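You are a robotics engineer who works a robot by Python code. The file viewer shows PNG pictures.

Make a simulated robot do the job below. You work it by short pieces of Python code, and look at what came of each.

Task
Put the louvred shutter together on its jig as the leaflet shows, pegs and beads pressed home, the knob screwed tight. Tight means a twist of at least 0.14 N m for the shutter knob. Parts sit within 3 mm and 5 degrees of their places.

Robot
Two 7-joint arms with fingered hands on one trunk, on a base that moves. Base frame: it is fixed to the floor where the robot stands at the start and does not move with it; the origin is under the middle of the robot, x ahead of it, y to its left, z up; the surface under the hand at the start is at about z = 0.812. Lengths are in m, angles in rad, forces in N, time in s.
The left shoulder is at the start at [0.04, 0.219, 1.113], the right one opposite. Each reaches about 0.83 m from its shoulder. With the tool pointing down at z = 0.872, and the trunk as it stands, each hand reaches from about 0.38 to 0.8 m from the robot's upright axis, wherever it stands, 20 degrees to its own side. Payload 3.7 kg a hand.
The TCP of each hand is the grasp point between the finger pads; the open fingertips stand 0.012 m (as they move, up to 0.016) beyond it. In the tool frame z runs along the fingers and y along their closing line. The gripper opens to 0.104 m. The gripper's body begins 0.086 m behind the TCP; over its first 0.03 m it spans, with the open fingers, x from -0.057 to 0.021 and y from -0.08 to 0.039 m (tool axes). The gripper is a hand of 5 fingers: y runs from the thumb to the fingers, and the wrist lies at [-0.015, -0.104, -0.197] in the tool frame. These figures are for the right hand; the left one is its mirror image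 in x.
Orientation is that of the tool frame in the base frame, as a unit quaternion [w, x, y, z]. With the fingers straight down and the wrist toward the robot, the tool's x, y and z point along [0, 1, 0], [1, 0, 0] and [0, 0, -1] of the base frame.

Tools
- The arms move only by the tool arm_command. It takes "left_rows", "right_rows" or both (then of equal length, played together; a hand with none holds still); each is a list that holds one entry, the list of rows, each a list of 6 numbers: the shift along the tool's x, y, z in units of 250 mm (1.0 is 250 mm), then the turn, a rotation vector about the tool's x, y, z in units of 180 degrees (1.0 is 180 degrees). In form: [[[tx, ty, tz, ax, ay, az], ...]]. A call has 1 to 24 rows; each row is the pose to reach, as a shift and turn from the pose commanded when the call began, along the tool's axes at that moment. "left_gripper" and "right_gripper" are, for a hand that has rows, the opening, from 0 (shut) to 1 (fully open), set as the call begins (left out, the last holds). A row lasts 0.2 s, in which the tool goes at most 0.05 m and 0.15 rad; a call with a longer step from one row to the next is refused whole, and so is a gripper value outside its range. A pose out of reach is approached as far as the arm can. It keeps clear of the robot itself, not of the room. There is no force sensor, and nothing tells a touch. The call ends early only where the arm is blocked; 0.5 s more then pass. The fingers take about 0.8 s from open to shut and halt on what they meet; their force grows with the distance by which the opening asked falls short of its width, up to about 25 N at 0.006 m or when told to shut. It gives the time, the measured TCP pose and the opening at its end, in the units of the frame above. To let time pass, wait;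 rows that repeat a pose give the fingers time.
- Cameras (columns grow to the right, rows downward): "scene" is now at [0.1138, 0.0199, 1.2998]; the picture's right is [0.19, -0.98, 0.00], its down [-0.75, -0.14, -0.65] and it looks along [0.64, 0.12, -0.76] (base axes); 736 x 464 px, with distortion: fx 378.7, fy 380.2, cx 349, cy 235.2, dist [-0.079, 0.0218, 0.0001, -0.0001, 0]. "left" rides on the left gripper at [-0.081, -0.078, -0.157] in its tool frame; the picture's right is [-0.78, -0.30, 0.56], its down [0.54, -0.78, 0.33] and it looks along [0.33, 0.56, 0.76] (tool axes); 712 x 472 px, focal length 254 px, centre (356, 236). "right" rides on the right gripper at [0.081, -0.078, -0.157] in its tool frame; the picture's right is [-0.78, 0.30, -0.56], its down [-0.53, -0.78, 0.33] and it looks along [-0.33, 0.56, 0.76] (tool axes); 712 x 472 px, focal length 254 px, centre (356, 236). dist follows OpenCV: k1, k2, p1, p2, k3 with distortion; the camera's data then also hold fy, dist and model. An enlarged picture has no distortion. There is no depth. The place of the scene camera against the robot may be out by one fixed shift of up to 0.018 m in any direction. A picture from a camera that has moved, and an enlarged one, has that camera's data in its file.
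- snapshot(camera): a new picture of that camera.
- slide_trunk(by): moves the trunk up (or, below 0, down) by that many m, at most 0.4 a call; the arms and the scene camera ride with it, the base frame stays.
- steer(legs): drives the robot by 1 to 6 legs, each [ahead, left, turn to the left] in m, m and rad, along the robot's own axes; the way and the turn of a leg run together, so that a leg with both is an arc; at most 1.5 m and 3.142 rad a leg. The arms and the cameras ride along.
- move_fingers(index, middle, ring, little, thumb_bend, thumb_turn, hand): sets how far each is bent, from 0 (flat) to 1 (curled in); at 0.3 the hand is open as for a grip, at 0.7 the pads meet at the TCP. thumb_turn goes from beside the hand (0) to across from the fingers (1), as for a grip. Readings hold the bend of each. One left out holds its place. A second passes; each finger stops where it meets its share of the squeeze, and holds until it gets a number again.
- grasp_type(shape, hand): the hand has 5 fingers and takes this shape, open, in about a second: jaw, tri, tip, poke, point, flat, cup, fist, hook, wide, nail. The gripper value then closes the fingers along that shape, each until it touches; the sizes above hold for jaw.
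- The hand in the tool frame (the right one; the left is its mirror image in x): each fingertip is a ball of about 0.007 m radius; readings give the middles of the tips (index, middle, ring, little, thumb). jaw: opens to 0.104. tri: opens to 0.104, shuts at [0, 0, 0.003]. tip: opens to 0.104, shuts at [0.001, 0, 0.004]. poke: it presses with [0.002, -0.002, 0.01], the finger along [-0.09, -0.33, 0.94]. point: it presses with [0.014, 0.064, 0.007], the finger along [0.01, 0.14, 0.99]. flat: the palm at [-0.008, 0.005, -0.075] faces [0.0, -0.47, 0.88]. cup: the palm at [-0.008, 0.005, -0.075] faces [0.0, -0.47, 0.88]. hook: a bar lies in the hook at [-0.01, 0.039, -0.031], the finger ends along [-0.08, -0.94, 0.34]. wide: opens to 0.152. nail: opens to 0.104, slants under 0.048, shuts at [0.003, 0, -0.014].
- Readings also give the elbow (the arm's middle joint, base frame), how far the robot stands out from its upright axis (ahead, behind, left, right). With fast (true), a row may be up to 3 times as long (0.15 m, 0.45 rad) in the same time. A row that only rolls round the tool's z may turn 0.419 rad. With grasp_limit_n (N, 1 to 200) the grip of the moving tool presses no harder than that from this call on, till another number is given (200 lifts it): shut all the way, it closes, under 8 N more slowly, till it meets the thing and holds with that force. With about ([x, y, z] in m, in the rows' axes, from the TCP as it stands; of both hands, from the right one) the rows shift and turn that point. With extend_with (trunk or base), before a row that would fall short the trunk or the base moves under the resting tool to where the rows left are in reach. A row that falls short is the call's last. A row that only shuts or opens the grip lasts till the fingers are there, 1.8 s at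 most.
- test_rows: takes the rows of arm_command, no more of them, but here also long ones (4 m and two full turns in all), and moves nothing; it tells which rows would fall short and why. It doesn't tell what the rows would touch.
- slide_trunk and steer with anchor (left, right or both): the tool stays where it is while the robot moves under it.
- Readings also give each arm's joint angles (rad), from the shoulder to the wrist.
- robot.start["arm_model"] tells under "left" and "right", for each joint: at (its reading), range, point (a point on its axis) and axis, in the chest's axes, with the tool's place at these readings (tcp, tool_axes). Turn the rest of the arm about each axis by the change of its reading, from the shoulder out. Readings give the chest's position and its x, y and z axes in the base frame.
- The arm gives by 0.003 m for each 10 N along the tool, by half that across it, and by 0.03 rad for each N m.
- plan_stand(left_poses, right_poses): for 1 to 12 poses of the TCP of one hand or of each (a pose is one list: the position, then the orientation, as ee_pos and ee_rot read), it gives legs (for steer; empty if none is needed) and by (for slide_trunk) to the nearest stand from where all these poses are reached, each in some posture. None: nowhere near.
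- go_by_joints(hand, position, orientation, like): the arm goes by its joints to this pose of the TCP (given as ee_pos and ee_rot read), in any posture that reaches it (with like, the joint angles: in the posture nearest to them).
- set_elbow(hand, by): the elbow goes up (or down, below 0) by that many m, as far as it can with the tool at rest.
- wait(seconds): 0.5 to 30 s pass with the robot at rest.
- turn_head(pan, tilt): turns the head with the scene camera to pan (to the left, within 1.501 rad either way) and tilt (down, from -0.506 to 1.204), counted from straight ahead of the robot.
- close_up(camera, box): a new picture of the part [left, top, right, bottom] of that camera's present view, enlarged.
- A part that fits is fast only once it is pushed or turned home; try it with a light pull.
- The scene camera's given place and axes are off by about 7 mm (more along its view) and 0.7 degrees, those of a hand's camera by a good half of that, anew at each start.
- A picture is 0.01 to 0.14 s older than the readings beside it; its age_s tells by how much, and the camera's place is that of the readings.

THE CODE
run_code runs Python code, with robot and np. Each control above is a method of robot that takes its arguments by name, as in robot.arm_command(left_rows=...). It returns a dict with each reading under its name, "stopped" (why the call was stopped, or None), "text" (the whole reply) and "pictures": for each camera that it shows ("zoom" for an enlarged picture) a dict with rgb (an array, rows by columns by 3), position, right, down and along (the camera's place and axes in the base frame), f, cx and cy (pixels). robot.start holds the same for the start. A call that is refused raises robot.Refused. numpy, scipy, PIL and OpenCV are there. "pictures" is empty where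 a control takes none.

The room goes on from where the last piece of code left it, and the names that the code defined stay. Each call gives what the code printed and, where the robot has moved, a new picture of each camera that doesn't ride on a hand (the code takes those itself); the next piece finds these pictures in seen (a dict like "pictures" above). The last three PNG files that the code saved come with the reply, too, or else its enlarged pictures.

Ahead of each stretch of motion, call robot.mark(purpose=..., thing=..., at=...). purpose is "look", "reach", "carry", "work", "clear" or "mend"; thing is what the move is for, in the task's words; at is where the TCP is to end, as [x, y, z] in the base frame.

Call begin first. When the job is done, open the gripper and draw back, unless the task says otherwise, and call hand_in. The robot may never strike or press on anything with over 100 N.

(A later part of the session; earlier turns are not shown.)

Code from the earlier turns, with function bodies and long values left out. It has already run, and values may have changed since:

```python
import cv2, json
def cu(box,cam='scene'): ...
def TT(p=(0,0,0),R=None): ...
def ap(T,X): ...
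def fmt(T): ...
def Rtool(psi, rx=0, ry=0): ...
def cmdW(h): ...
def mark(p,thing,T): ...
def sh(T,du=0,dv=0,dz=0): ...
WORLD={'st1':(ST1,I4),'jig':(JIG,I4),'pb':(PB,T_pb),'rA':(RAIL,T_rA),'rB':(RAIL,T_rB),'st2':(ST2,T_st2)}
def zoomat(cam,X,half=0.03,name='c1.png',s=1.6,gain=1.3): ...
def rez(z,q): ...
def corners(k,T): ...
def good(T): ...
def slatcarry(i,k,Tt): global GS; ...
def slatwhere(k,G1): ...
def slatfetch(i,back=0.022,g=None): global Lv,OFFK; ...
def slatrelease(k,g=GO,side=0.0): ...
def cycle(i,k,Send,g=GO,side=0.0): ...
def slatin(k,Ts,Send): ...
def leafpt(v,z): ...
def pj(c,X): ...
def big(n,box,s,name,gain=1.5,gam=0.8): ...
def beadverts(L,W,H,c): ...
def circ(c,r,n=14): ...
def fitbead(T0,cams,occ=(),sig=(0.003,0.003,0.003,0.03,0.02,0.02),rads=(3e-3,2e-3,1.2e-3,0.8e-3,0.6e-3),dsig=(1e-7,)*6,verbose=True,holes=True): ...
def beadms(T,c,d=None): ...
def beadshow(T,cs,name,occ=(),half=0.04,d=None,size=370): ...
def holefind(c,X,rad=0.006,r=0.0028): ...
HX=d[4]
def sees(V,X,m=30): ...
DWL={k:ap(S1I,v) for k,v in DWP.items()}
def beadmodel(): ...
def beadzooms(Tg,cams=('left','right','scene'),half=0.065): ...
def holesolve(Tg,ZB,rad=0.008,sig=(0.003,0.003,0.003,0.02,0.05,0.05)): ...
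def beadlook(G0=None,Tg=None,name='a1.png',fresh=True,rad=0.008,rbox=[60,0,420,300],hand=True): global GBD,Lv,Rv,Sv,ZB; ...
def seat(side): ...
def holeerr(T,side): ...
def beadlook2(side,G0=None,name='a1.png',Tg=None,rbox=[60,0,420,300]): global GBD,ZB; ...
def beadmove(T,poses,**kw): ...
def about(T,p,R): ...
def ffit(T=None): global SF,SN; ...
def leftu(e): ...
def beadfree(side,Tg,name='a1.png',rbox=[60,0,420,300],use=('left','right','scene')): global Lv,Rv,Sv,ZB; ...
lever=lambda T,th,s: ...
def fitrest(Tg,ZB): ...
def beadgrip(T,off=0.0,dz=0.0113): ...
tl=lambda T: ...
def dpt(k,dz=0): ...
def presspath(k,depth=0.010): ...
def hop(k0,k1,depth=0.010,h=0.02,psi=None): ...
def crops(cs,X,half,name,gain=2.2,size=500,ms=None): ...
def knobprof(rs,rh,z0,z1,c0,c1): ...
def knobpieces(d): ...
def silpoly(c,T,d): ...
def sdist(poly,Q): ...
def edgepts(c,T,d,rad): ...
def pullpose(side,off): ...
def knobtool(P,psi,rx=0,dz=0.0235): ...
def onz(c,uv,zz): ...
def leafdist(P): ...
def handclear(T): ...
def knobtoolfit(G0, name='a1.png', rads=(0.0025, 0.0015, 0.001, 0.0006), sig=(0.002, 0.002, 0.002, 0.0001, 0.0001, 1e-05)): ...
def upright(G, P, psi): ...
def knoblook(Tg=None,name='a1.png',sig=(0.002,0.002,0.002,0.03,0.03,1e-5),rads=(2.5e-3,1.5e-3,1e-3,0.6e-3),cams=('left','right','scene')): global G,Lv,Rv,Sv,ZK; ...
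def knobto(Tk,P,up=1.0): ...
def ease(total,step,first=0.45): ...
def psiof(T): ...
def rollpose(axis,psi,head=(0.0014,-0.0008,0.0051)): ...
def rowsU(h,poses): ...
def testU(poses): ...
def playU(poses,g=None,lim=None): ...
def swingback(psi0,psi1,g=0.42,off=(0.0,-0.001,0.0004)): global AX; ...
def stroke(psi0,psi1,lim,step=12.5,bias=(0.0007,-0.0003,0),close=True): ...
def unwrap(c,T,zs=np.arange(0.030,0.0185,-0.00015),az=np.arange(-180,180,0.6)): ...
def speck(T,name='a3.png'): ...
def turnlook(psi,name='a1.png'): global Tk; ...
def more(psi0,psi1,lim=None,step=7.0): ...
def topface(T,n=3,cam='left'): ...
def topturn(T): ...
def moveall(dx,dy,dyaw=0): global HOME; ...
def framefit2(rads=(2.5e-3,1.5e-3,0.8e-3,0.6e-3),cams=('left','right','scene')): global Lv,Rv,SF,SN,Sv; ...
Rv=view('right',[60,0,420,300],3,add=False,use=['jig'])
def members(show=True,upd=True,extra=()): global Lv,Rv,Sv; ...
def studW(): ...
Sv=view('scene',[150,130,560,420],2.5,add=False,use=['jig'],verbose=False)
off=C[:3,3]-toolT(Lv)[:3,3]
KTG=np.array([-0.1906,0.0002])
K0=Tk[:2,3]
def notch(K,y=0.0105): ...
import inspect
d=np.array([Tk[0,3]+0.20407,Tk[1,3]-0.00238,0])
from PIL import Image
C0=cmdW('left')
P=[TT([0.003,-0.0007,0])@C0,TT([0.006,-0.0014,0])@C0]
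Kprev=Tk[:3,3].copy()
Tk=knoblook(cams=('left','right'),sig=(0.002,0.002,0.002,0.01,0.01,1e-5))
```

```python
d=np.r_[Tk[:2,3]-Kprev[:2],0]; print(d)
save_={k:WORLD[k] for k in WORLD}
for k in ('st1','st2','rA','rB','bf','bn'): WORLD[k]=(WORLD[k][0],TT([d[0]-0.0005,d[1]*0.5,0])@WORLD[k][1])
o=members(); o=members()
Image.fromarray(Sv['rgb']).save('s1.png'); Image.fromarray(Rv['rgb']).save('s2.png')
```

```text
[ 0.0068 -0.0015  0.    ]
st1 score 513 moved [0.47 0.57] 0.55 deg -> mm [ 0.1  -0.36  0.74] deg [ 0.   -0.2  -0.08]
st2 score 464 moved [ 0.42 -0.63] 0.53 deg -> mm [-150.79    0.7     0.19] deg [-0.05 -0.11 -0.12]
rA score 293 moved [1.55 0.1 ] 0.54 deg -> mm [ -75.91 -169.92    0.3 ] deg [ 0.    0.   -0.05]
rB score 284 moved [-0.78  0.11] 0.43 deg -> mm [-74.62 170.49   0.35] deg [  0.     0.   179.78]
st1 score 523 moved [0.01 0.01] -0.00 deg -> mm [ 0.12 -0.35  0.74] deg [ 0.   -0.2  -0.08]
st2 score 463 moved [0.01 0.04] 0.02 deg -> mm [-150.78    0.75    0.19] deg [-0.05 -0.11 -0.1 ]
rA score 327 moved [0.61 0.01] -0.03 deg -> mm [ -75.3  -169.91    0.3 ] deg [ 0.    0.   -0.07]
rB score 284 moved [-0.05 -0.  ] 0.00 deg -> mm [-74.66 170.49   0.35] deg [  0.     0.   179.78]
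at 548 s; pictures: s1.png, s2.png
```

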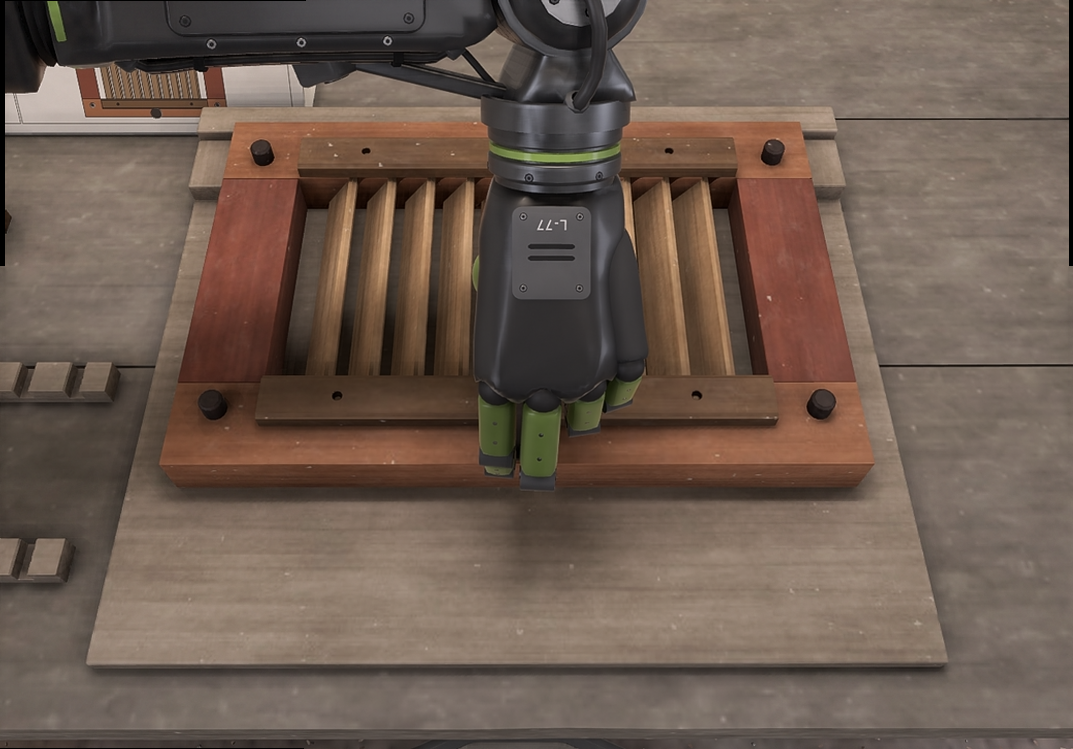

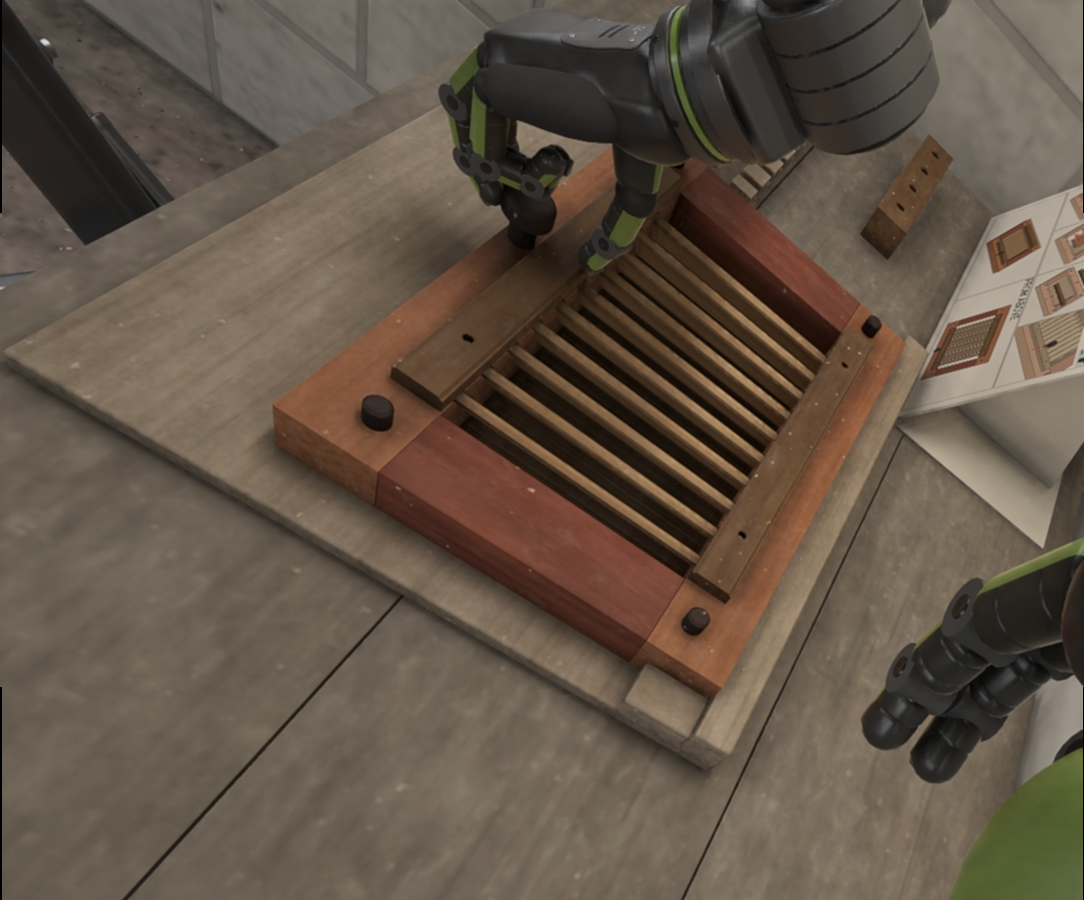

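```python
C0=cmdW('left'); p0=C0[:3,3]
pts=[([-0.004,0,0.000],-180),([-0.005,0,0.006],-180),([-0.005,0,0.028],-180),([-0.005,0.008,0.062],-176),([-0.006,0.032,0.097],-169),([-0.008,0.070,0.124],-161),([-0.010,0.113,0.143],-153),([-0.012,0.158,0.154],-145),([-0.014,0.203,0.159],-137),([-0.016,0.240,0.160],-130),([-0.017,0.260,0.160],-126)]
P=[TT(p0+np.array(d_),Rtool(ps)) for d_,ps in pts]
print(np.abs(Rtool(-180)-C0[:3,:3]).max())
print(testU(P))
print([round(float(np.linalg.norm(b[:3,3]-a[:3,3])),3) for a,b in zip([C0]+P[:-1],P)])
for T in (P[5],P[-1]): print('wrist',ap(T,[0.015,-0.104,-0.197]).round(3),'cam',ap(T,[-0.081,-0.078,-0.157]).round(3))
print(ap(WORLD['leaf'][1],WORLD['leaf'][0].P).min(0),ap(WORLD['leaf'][1],WORLD['leaf'][0].P).max(0))
```

```text
4.440892098500626e-16
every row is in reach
left fingertips at the last pose, as now bent (base frame): [[0.363, 0.204, 1.03], [0.379, 0.199, 1.03], [0.408, 0.225, 1.09], [0.42, 0.222, 1.096], [0.394, 0.255, 1.031]]
[0.004, 0.006, 0.022, 0.035, 0.042, 0.047, 0.047, 0.046, 0.045, 0.037, 0.02]
wrist [-0.081  0.088  0.382] cam [-0.137  0.171  0.342]
wrist [-0.12   0.334  0.418] cam [-0.213  0.369  0.378]
Traceback (most recent call last):
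  File "code281", line 8, in <module>
    print(ap(WORLD['leaf'][1],WORLD['leaf'][0].P).min(0),ap(WORLD['leaf'][1],WORLD['leaf'][0].P).max(0))
          ~~~~~~~~~~~~~~~~~~~~~~~~~~~~~~~~~~~~~~~~~~~^^^
ValueError: zero-size array to reduction operation minimum which has no identity
at 548 s; pictures: scene
```

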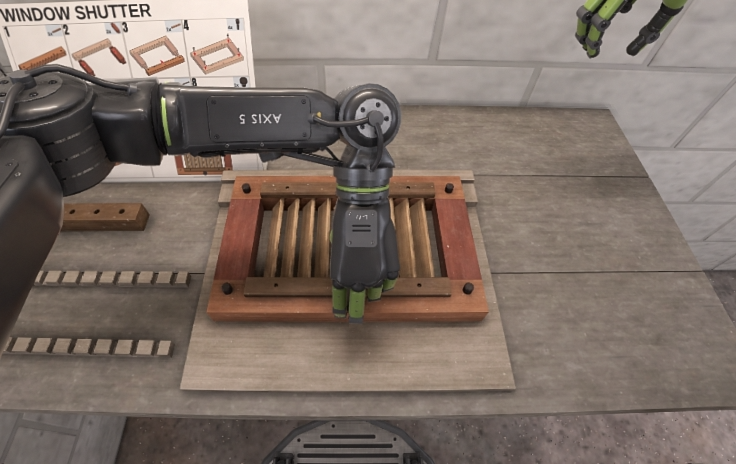

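```python
mark('clear','shutter knob',P[-1])
playU(P,g=1.0)
o=members(); 
Image.fromarray(Sv['rgb']).save('s1.png'); Image.fromarray(Rv['rgb']).save('s2.png')
r=robot.snapshot(camera='left'); Image.fromarray(r['pictures']['left']['rgb']).save('s3.png')
```

```text
["left joints allow a turn about the tool's z of: [2.793, -1.222]"]
t 551.0 stopped None out [0.622, 0.34, 0.585, 0.499] chest z 1.1663
  left W [-193.4  260.3  222.7] err [-0.4  1.8  1.7] [-0.37  0.03 -0.19] grip 0.1003 q [ 1.66  1.27 -1.45  2.   -0.81  1.64  1.76] elb [-0.35  0.52  0.37]
st1 score 621 moved [-0.02  0.09] 0.03 deg -> mm [ 0.1  -0.27  0.74] deg [ 0.   -0.2  -0.05]
st2 score 590 moved [-0.36 -0.06] 0.04 deg -> mm [-151.13    0.69    0.19] deg [-0.05 -0.11 -0.06]
rA score 349 moved [ 0.14 -0.05] 0.03 deg -> mm [ -75.17 -169.96    0.3 ] deg [ 0.    0.   -0.05]
rB score 297 moved [ 0.06 -0.07] 0.08 deg -> mm [-74.6  170.41   0.35] deg [  0.     0.   179.86]
at 551 s; pictures: scene, s1.png, s2.png, s3.png
```

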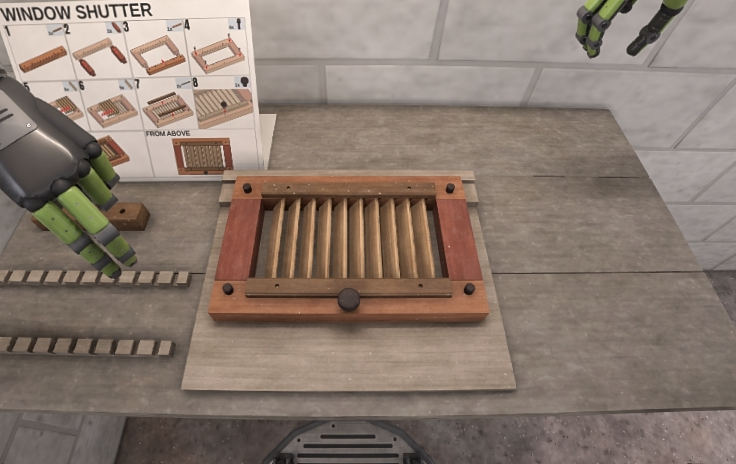

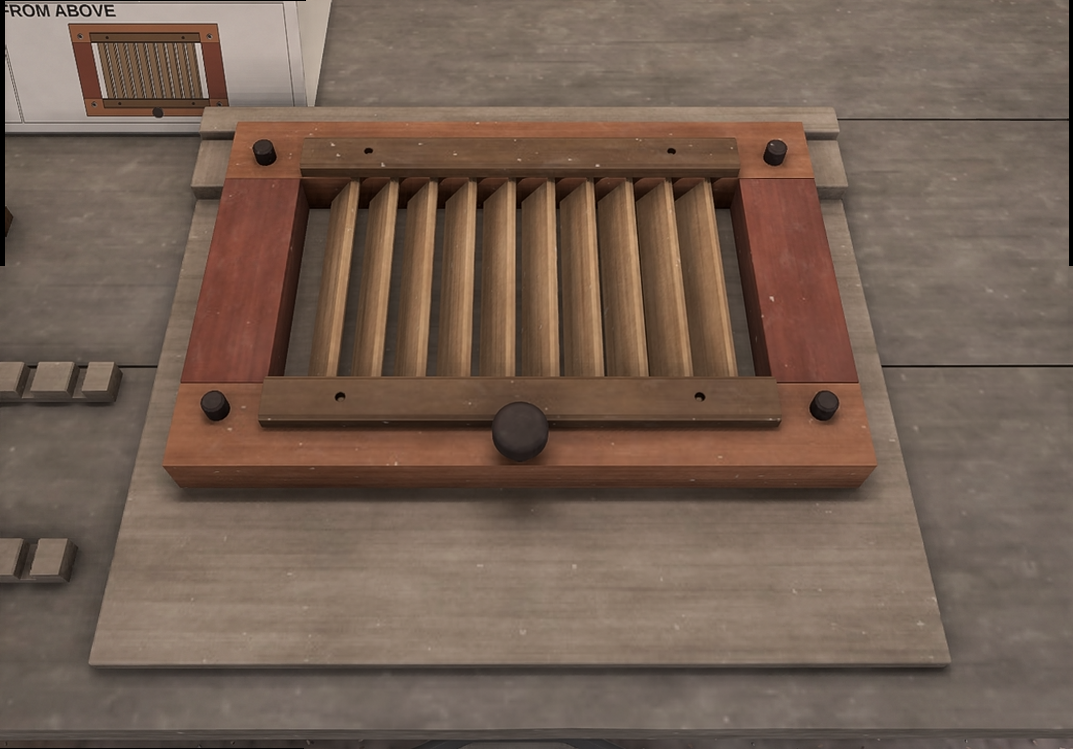

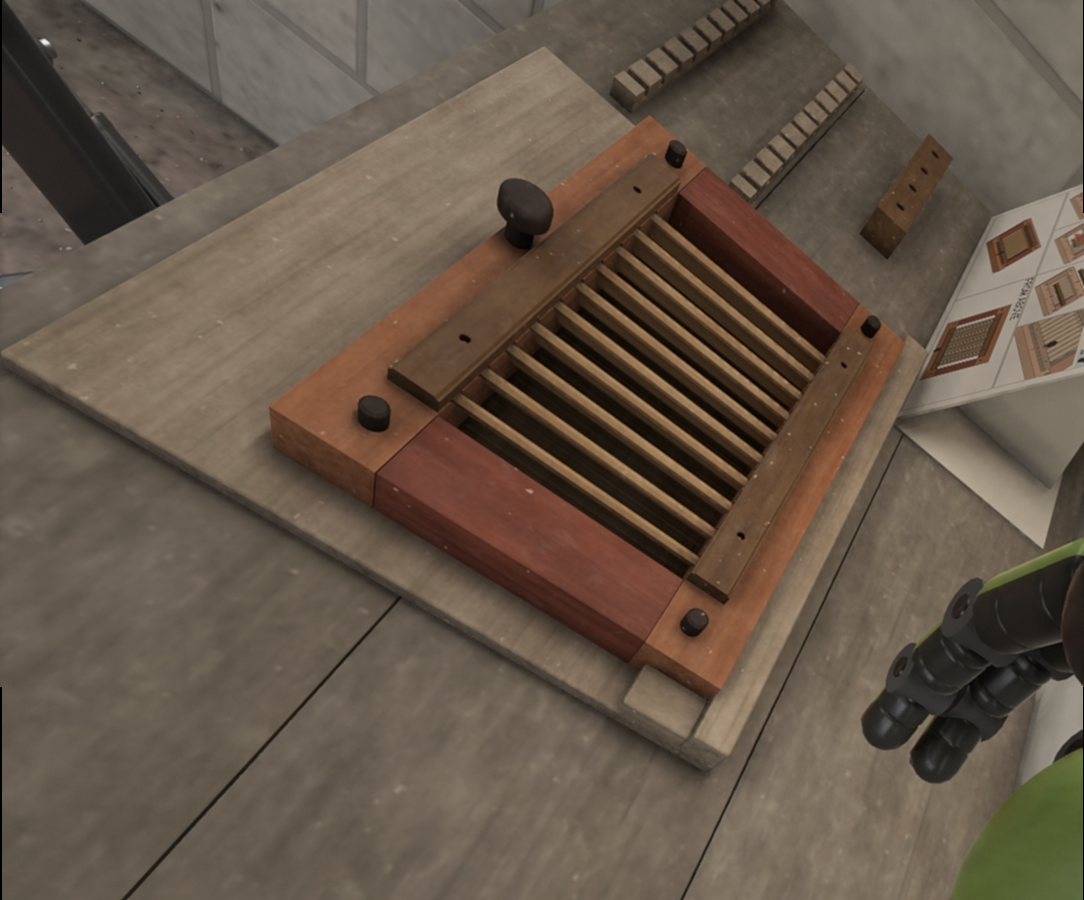

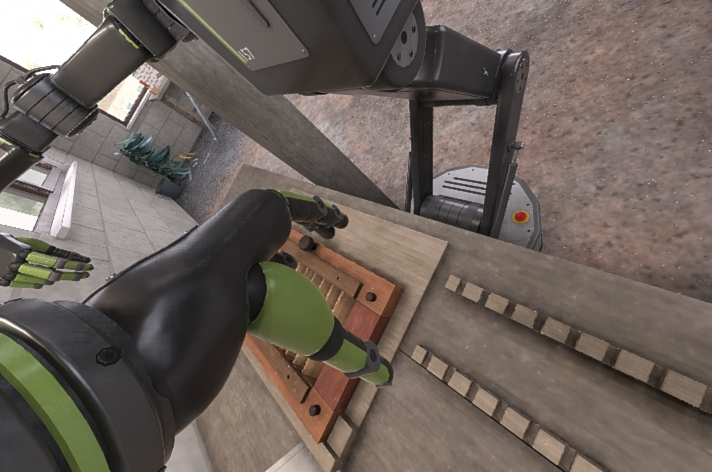

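```python
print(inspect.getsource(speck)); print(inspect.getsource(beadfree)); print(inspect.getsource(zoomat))
Tk=knoblook(Tg=TT([-0.1908,0.0005,0.0336]),cams=('right','scene'),sig=(0.002,0.002,0.002,0.01,0.01,1e-5))
print(np.round(Tk[:3,3]*1000,2)); print('stud',np.round(studW()*1000,2))
print(speck(Tk,'a2.png'))
```

```text
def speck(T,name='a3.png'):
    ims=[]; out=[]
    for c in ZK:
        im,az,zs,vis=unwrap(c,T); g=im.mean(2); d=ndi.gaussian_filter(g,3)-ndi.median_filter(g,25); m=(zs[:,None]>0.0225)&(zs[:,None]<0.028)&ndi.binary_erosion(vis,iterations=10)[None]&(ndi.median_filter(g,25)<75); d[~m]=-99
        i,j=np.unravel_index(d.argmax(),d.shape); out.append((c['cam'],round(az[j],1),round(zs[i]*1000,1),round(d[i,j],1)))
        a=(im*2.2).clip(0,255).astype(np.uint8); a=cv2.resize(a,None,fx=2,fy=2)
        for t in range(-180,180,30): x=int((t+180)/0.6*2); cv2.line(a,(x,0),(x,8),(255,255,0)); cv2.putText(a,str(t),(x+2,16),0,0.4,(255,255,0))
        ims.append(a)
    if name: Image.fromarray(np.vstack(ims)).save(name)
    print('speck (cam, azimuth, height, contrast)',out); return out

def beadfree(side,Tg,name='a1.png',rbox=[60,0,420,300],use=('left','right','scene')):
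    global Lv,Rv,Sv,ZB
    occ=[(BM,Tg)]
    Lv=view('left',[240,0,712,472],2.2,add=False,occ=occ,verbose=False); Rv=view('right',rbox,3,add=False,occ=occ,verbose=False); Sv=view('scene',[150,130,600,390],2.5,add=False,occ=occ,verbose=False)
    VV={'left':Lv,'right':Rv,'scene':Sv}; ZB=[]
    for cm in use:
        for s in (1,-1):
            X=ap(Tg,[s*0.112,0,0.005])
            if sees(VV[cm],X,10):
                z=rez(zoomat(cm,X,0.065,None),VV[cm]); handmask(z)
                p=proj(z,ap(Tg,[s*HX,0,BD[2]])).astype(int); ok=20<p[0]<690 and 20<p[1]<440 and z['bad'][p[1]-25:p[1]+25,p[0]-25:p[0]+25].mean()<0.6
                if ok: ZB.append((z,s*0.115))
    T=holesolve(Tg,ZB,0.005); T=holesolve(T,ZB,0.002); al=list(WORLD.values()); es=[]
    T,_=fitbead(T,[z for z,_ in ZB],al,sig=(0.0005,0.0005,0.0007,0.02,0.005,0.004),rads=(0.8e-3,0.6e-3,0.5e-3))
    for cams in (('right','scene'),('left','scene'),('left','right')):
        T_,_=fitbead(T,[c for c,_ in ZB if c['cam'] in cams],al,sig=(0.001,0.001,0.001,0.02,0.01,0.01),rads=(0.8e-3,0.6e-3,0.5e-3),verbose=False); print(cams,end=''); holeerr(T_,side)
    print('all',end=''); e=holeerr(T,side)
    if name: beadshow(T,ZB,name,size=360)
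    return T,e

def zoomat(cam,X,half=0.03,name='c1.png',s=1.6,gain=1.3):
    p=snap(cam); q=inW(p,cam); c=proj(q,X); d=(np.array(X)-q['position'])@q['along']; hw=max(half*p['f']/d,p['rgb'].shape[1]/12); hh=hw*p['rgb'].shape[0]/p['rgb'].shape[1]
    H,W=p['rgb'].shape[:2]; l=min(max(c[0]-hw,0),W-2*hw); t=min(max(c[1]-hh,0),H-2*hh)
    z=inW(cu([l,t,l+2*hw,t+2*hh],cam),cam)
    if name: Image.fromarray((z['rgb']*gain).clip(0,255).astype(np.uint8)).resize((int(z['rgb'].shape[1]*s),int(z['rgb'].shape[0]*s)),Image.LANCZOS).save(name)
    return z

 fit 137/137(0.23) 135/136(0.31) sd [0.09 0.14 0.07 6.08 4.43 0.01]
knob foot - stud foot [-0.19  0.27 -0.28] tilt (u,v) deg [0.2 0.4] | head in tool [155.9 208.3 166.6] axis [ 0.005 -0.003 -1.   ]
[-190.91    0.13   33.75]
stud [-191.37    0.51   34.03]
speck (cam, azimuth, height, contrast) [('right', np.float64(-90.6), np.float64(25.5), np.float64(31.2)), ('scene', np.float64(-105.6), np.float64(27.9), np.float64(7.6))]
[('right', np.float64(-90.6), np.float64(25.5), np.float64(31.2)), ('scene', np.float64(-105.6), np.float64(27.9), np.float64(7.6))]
at 551 s; pictures: a1.png, a2.png
```

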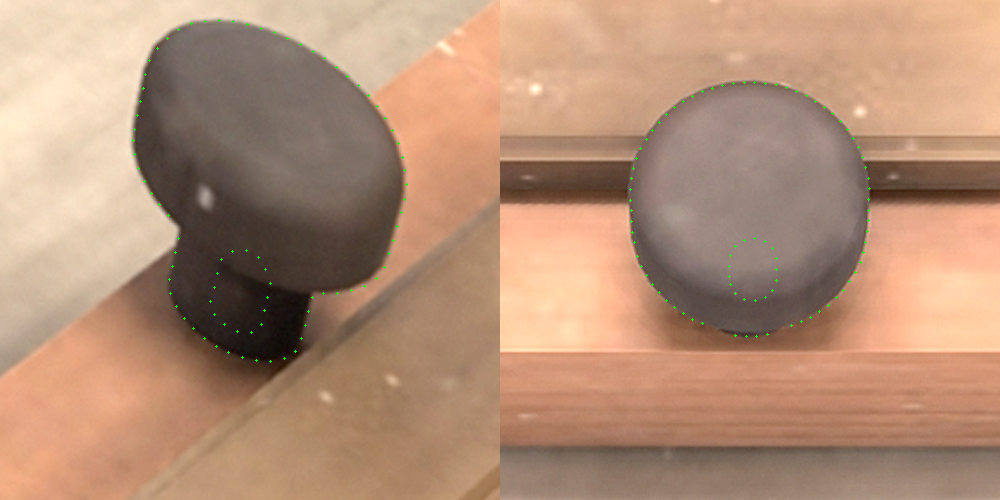

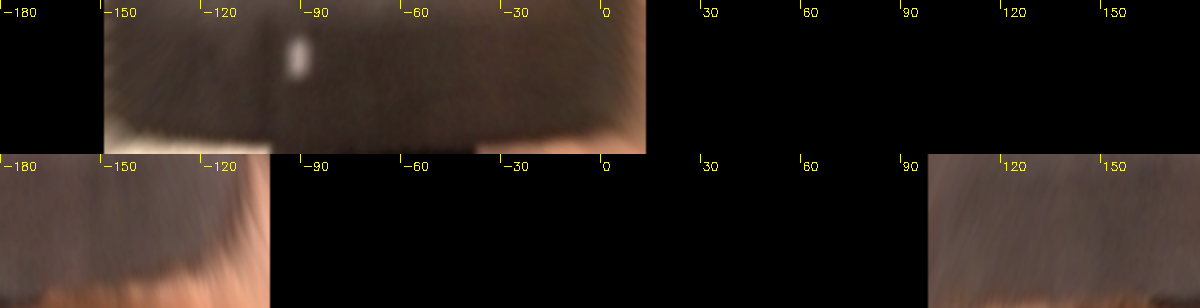

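```python
def tile(zs,name,gain=1.5):
    ims=[cv2.resize((z['rgb']*gain).clip(0,255).astype(np.uint8),(720,464)) for z in zs]
    rows=[np.hstack(ims[i:i+2]) for i in range(0,len(ims),2)]
    Image.fromarray(np.vstack(rows)).save(name)
cor=[[0.015,0.145,0.04],[0.015,-0.145,0.04],[-0.17,0.145,0.04],[-0.17,-0.145,0.04]]
ZS=[zoomat('scene',X,0.065,None) for X in cor]; tile(ZS,'b1.png',1.4)
ZR=[zoomat('right',X,0.065,None) for X in cor]; tile(ZR,'b2.png',1.8)
z1=cu([0,0,270,185],'scene'); z2=cu([150,70,270,185],'scene')
Image.fromarray(np.hstack([cv2.resize(z1['rgb'],(900,600)),cv2.resize(z2['rgb'],(int(600*z2['rgb'].shape[1]/z2['rgb'].shape[0]),600))])).save('b3.png')
```

```text
at 551 s; pictures: b1.png, b2.png, b3.png
```

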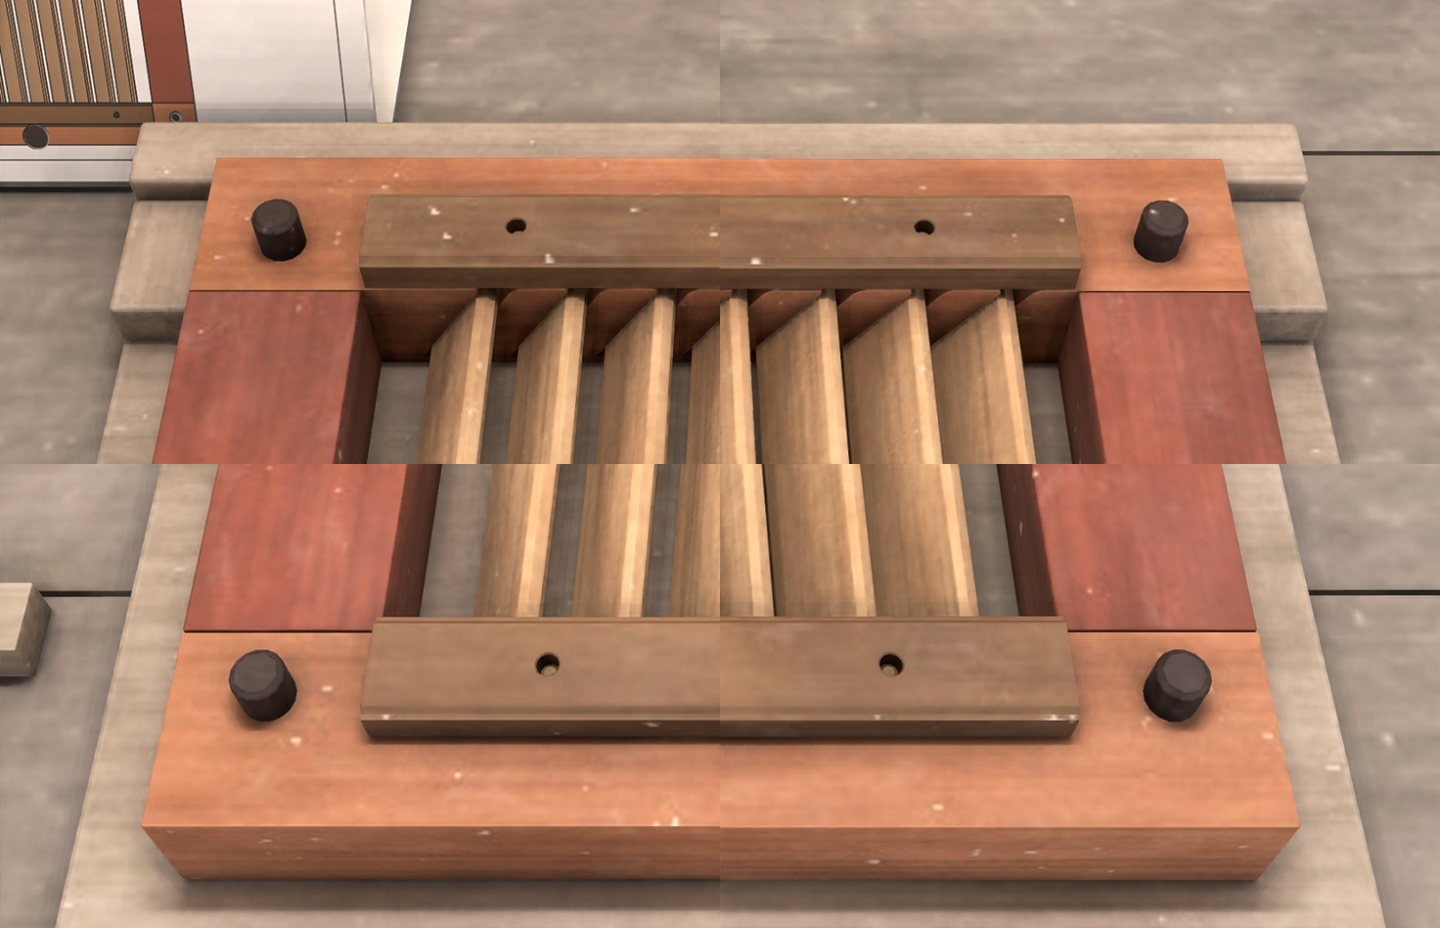

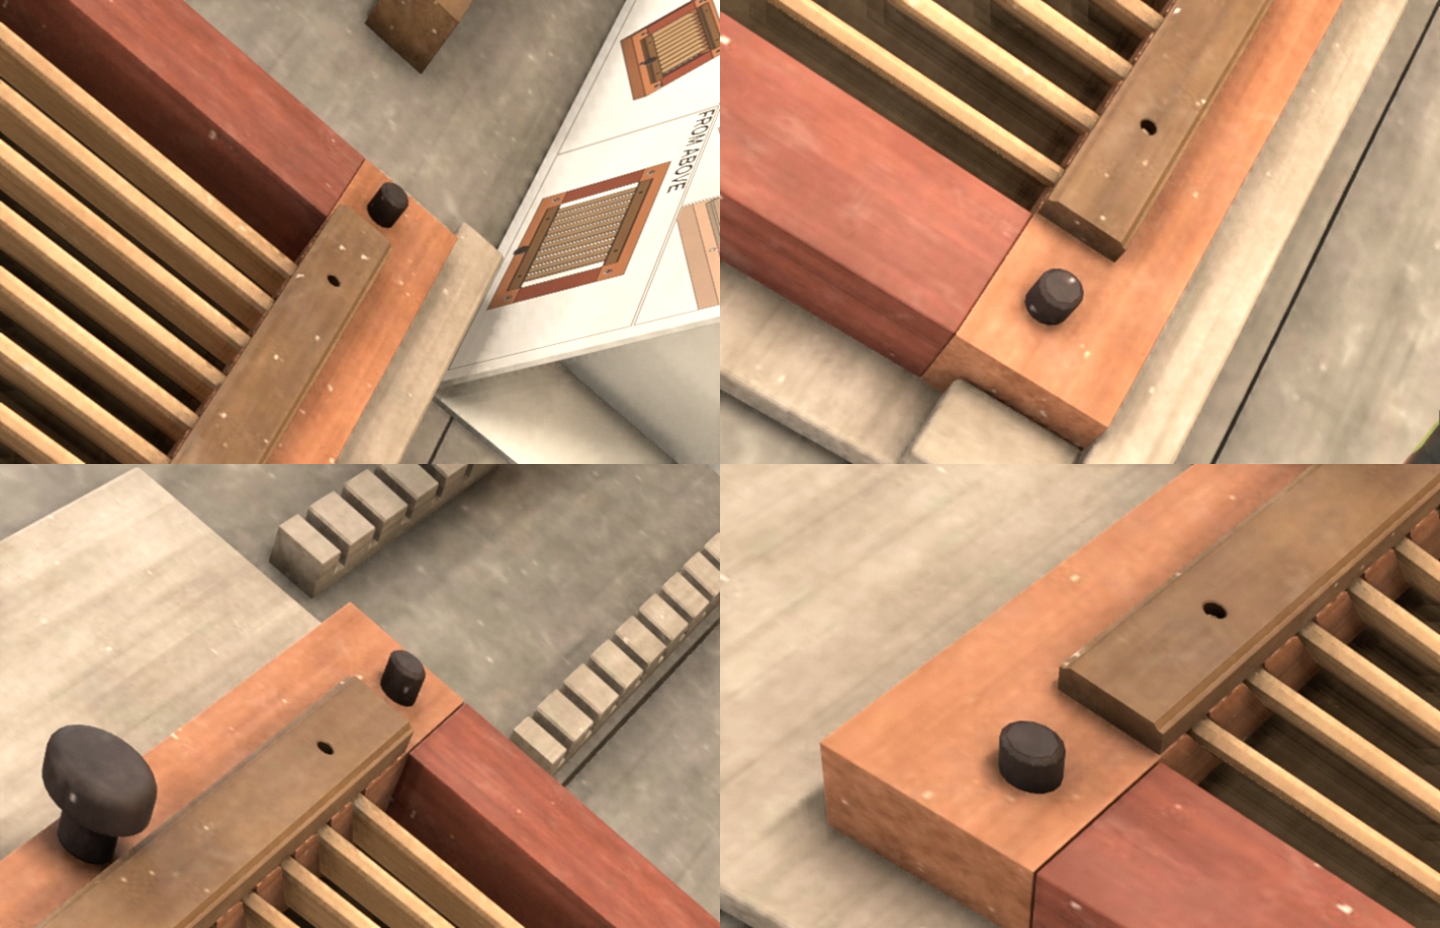

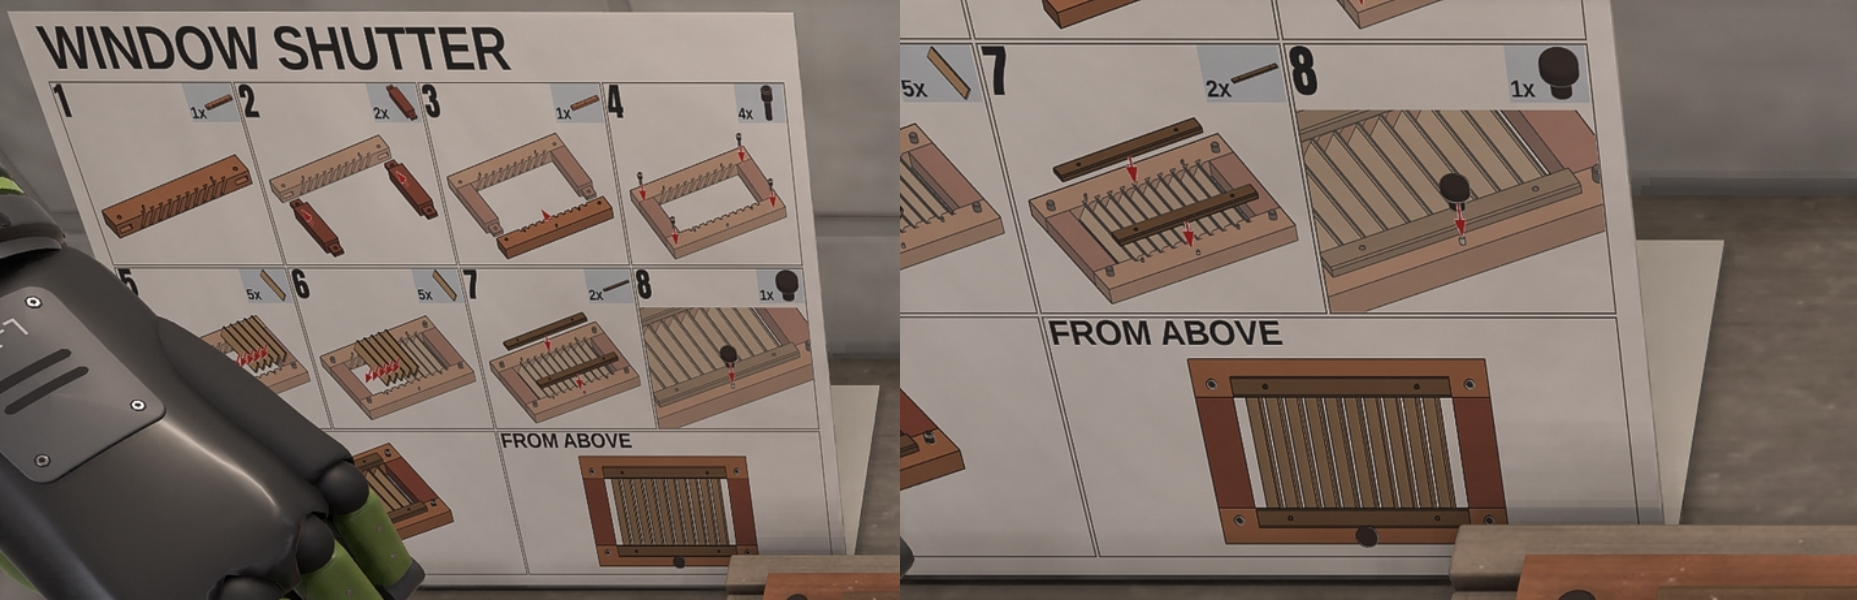

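```python
for side,k in (('far','bf'),('near','bn')):
    Tg=WORLD[k][1]; zs=[]
    VV={'right':Rv,'scene':Sv}
    for cm in ('right','scene'):
        for s in (1,-1):
            z=rez(zoomat(cm,ap(Tg,[s*0.112,0,0.005]),0.065,None),VV[cm]); zs.append(z)
    al=[WORLD[j] for j in WORLD if j!=k]
    try:
        T,_=fitbead(Tg,zs,al,sig=(0.001,0.001,0.001,0.02,0.01,0.01),rads=(1.2e-3,0.8e-3,0.6e-3,0.5e-3))
        print(side,fmt(Tg),'->',fmt(T),'ends z',[round(ap(T,[s*HX,0,0])[2]*1000,2) for s in (1,-1)])
    except Exception as e: print('err',repr(e))
print('stile tops at the dowels',{k:np.round(ap(WORLD['st1'][1],DWL[k])*1000,2) for k in DWL})
```

```text
fit 44/50(0.47) 11/14(0.86) 0/0(0.00) 40/44(0.72) 0/0(0.00) 12/12(0.63) 48/58(0.16) 12/14(0.20) 0/0(0.00) 60/60(0.13) 0/0(0.00) 11/13(0.17) sd [0.07 0.09 0.11 8.87 0.87 0.78 0.   0.   0.   0.   0.   0.  ]
far mm [14.58 -0.28 34.89] deg [-0.15 -0.16 89.95] -> mm [13.9  -0.12 34.68] deg [-0.95 -1.03 89.95] ends z [np.float64(34.76), np.float64(34.6)]
 fit 90/97(0.48) 14/14(0.33) 0/0(0.00) 88/92(0.42) 0/0(0.00) 13/14(0.52) 103/110(0.27) 12/14(0.49) 0/0(0.00) 106/107(0.40) 0/0(0.00) 12/14(0.24) sd [0.06 0.05 0.06 8.49 0.64 0.35 0.   0.   0.   0.   0.   0.  ]
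near mm [-165.      0.44   34.46] deg [-0.13 -0.05 89.94] -> mm [-164.87    0.28   34.52] deg [-0.13 -0.16 89.97] ends z [np.float64(34.55), np.float64(34.49)]
stile tops at the dowels {'fl': array([14.8 , 99.93, 33.83]), 'fr': array([  14.28, -100.48,   34.  ]), 'nl': array([-164.37,   99.94,   33.88]), 'nr': array([-164.75, -100.39,   33.92]), 'stud': array([-190.72,   -0.14,   34.03])}
at 551 s; pictures: 6783_zoom.png, 6785_zoom.png, 6787_zoom.png
```

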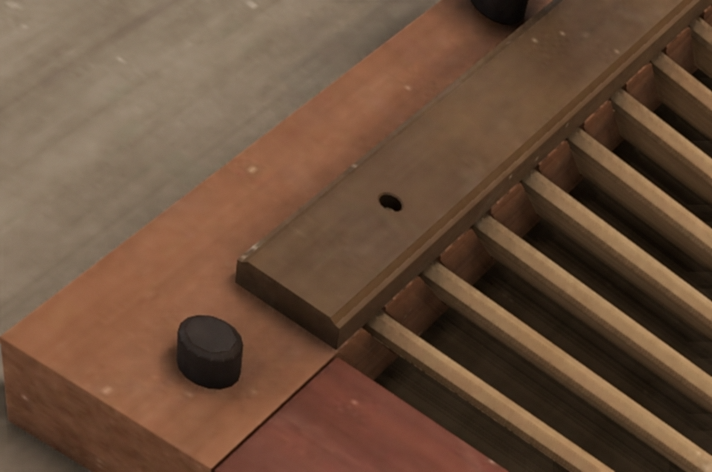

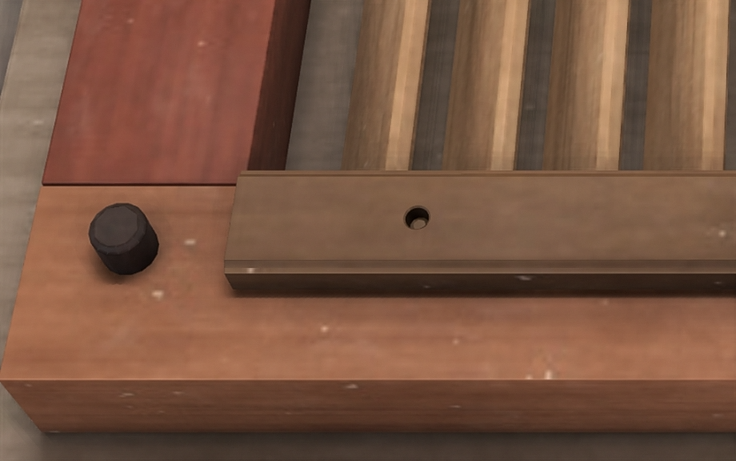

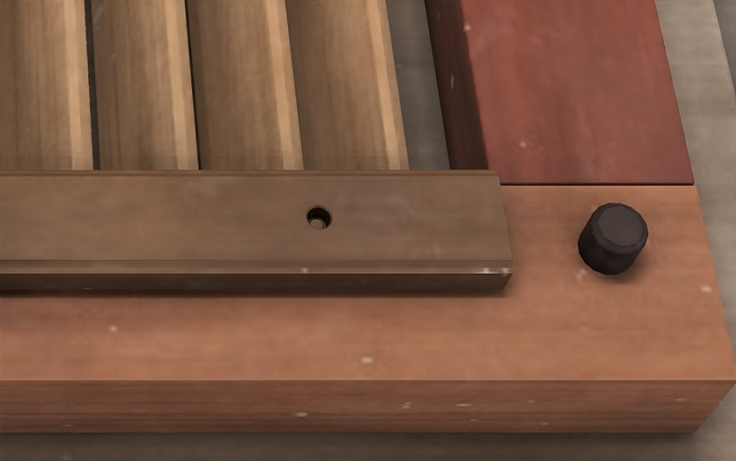

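Request:
hand_in()

```text
Handed in.
```

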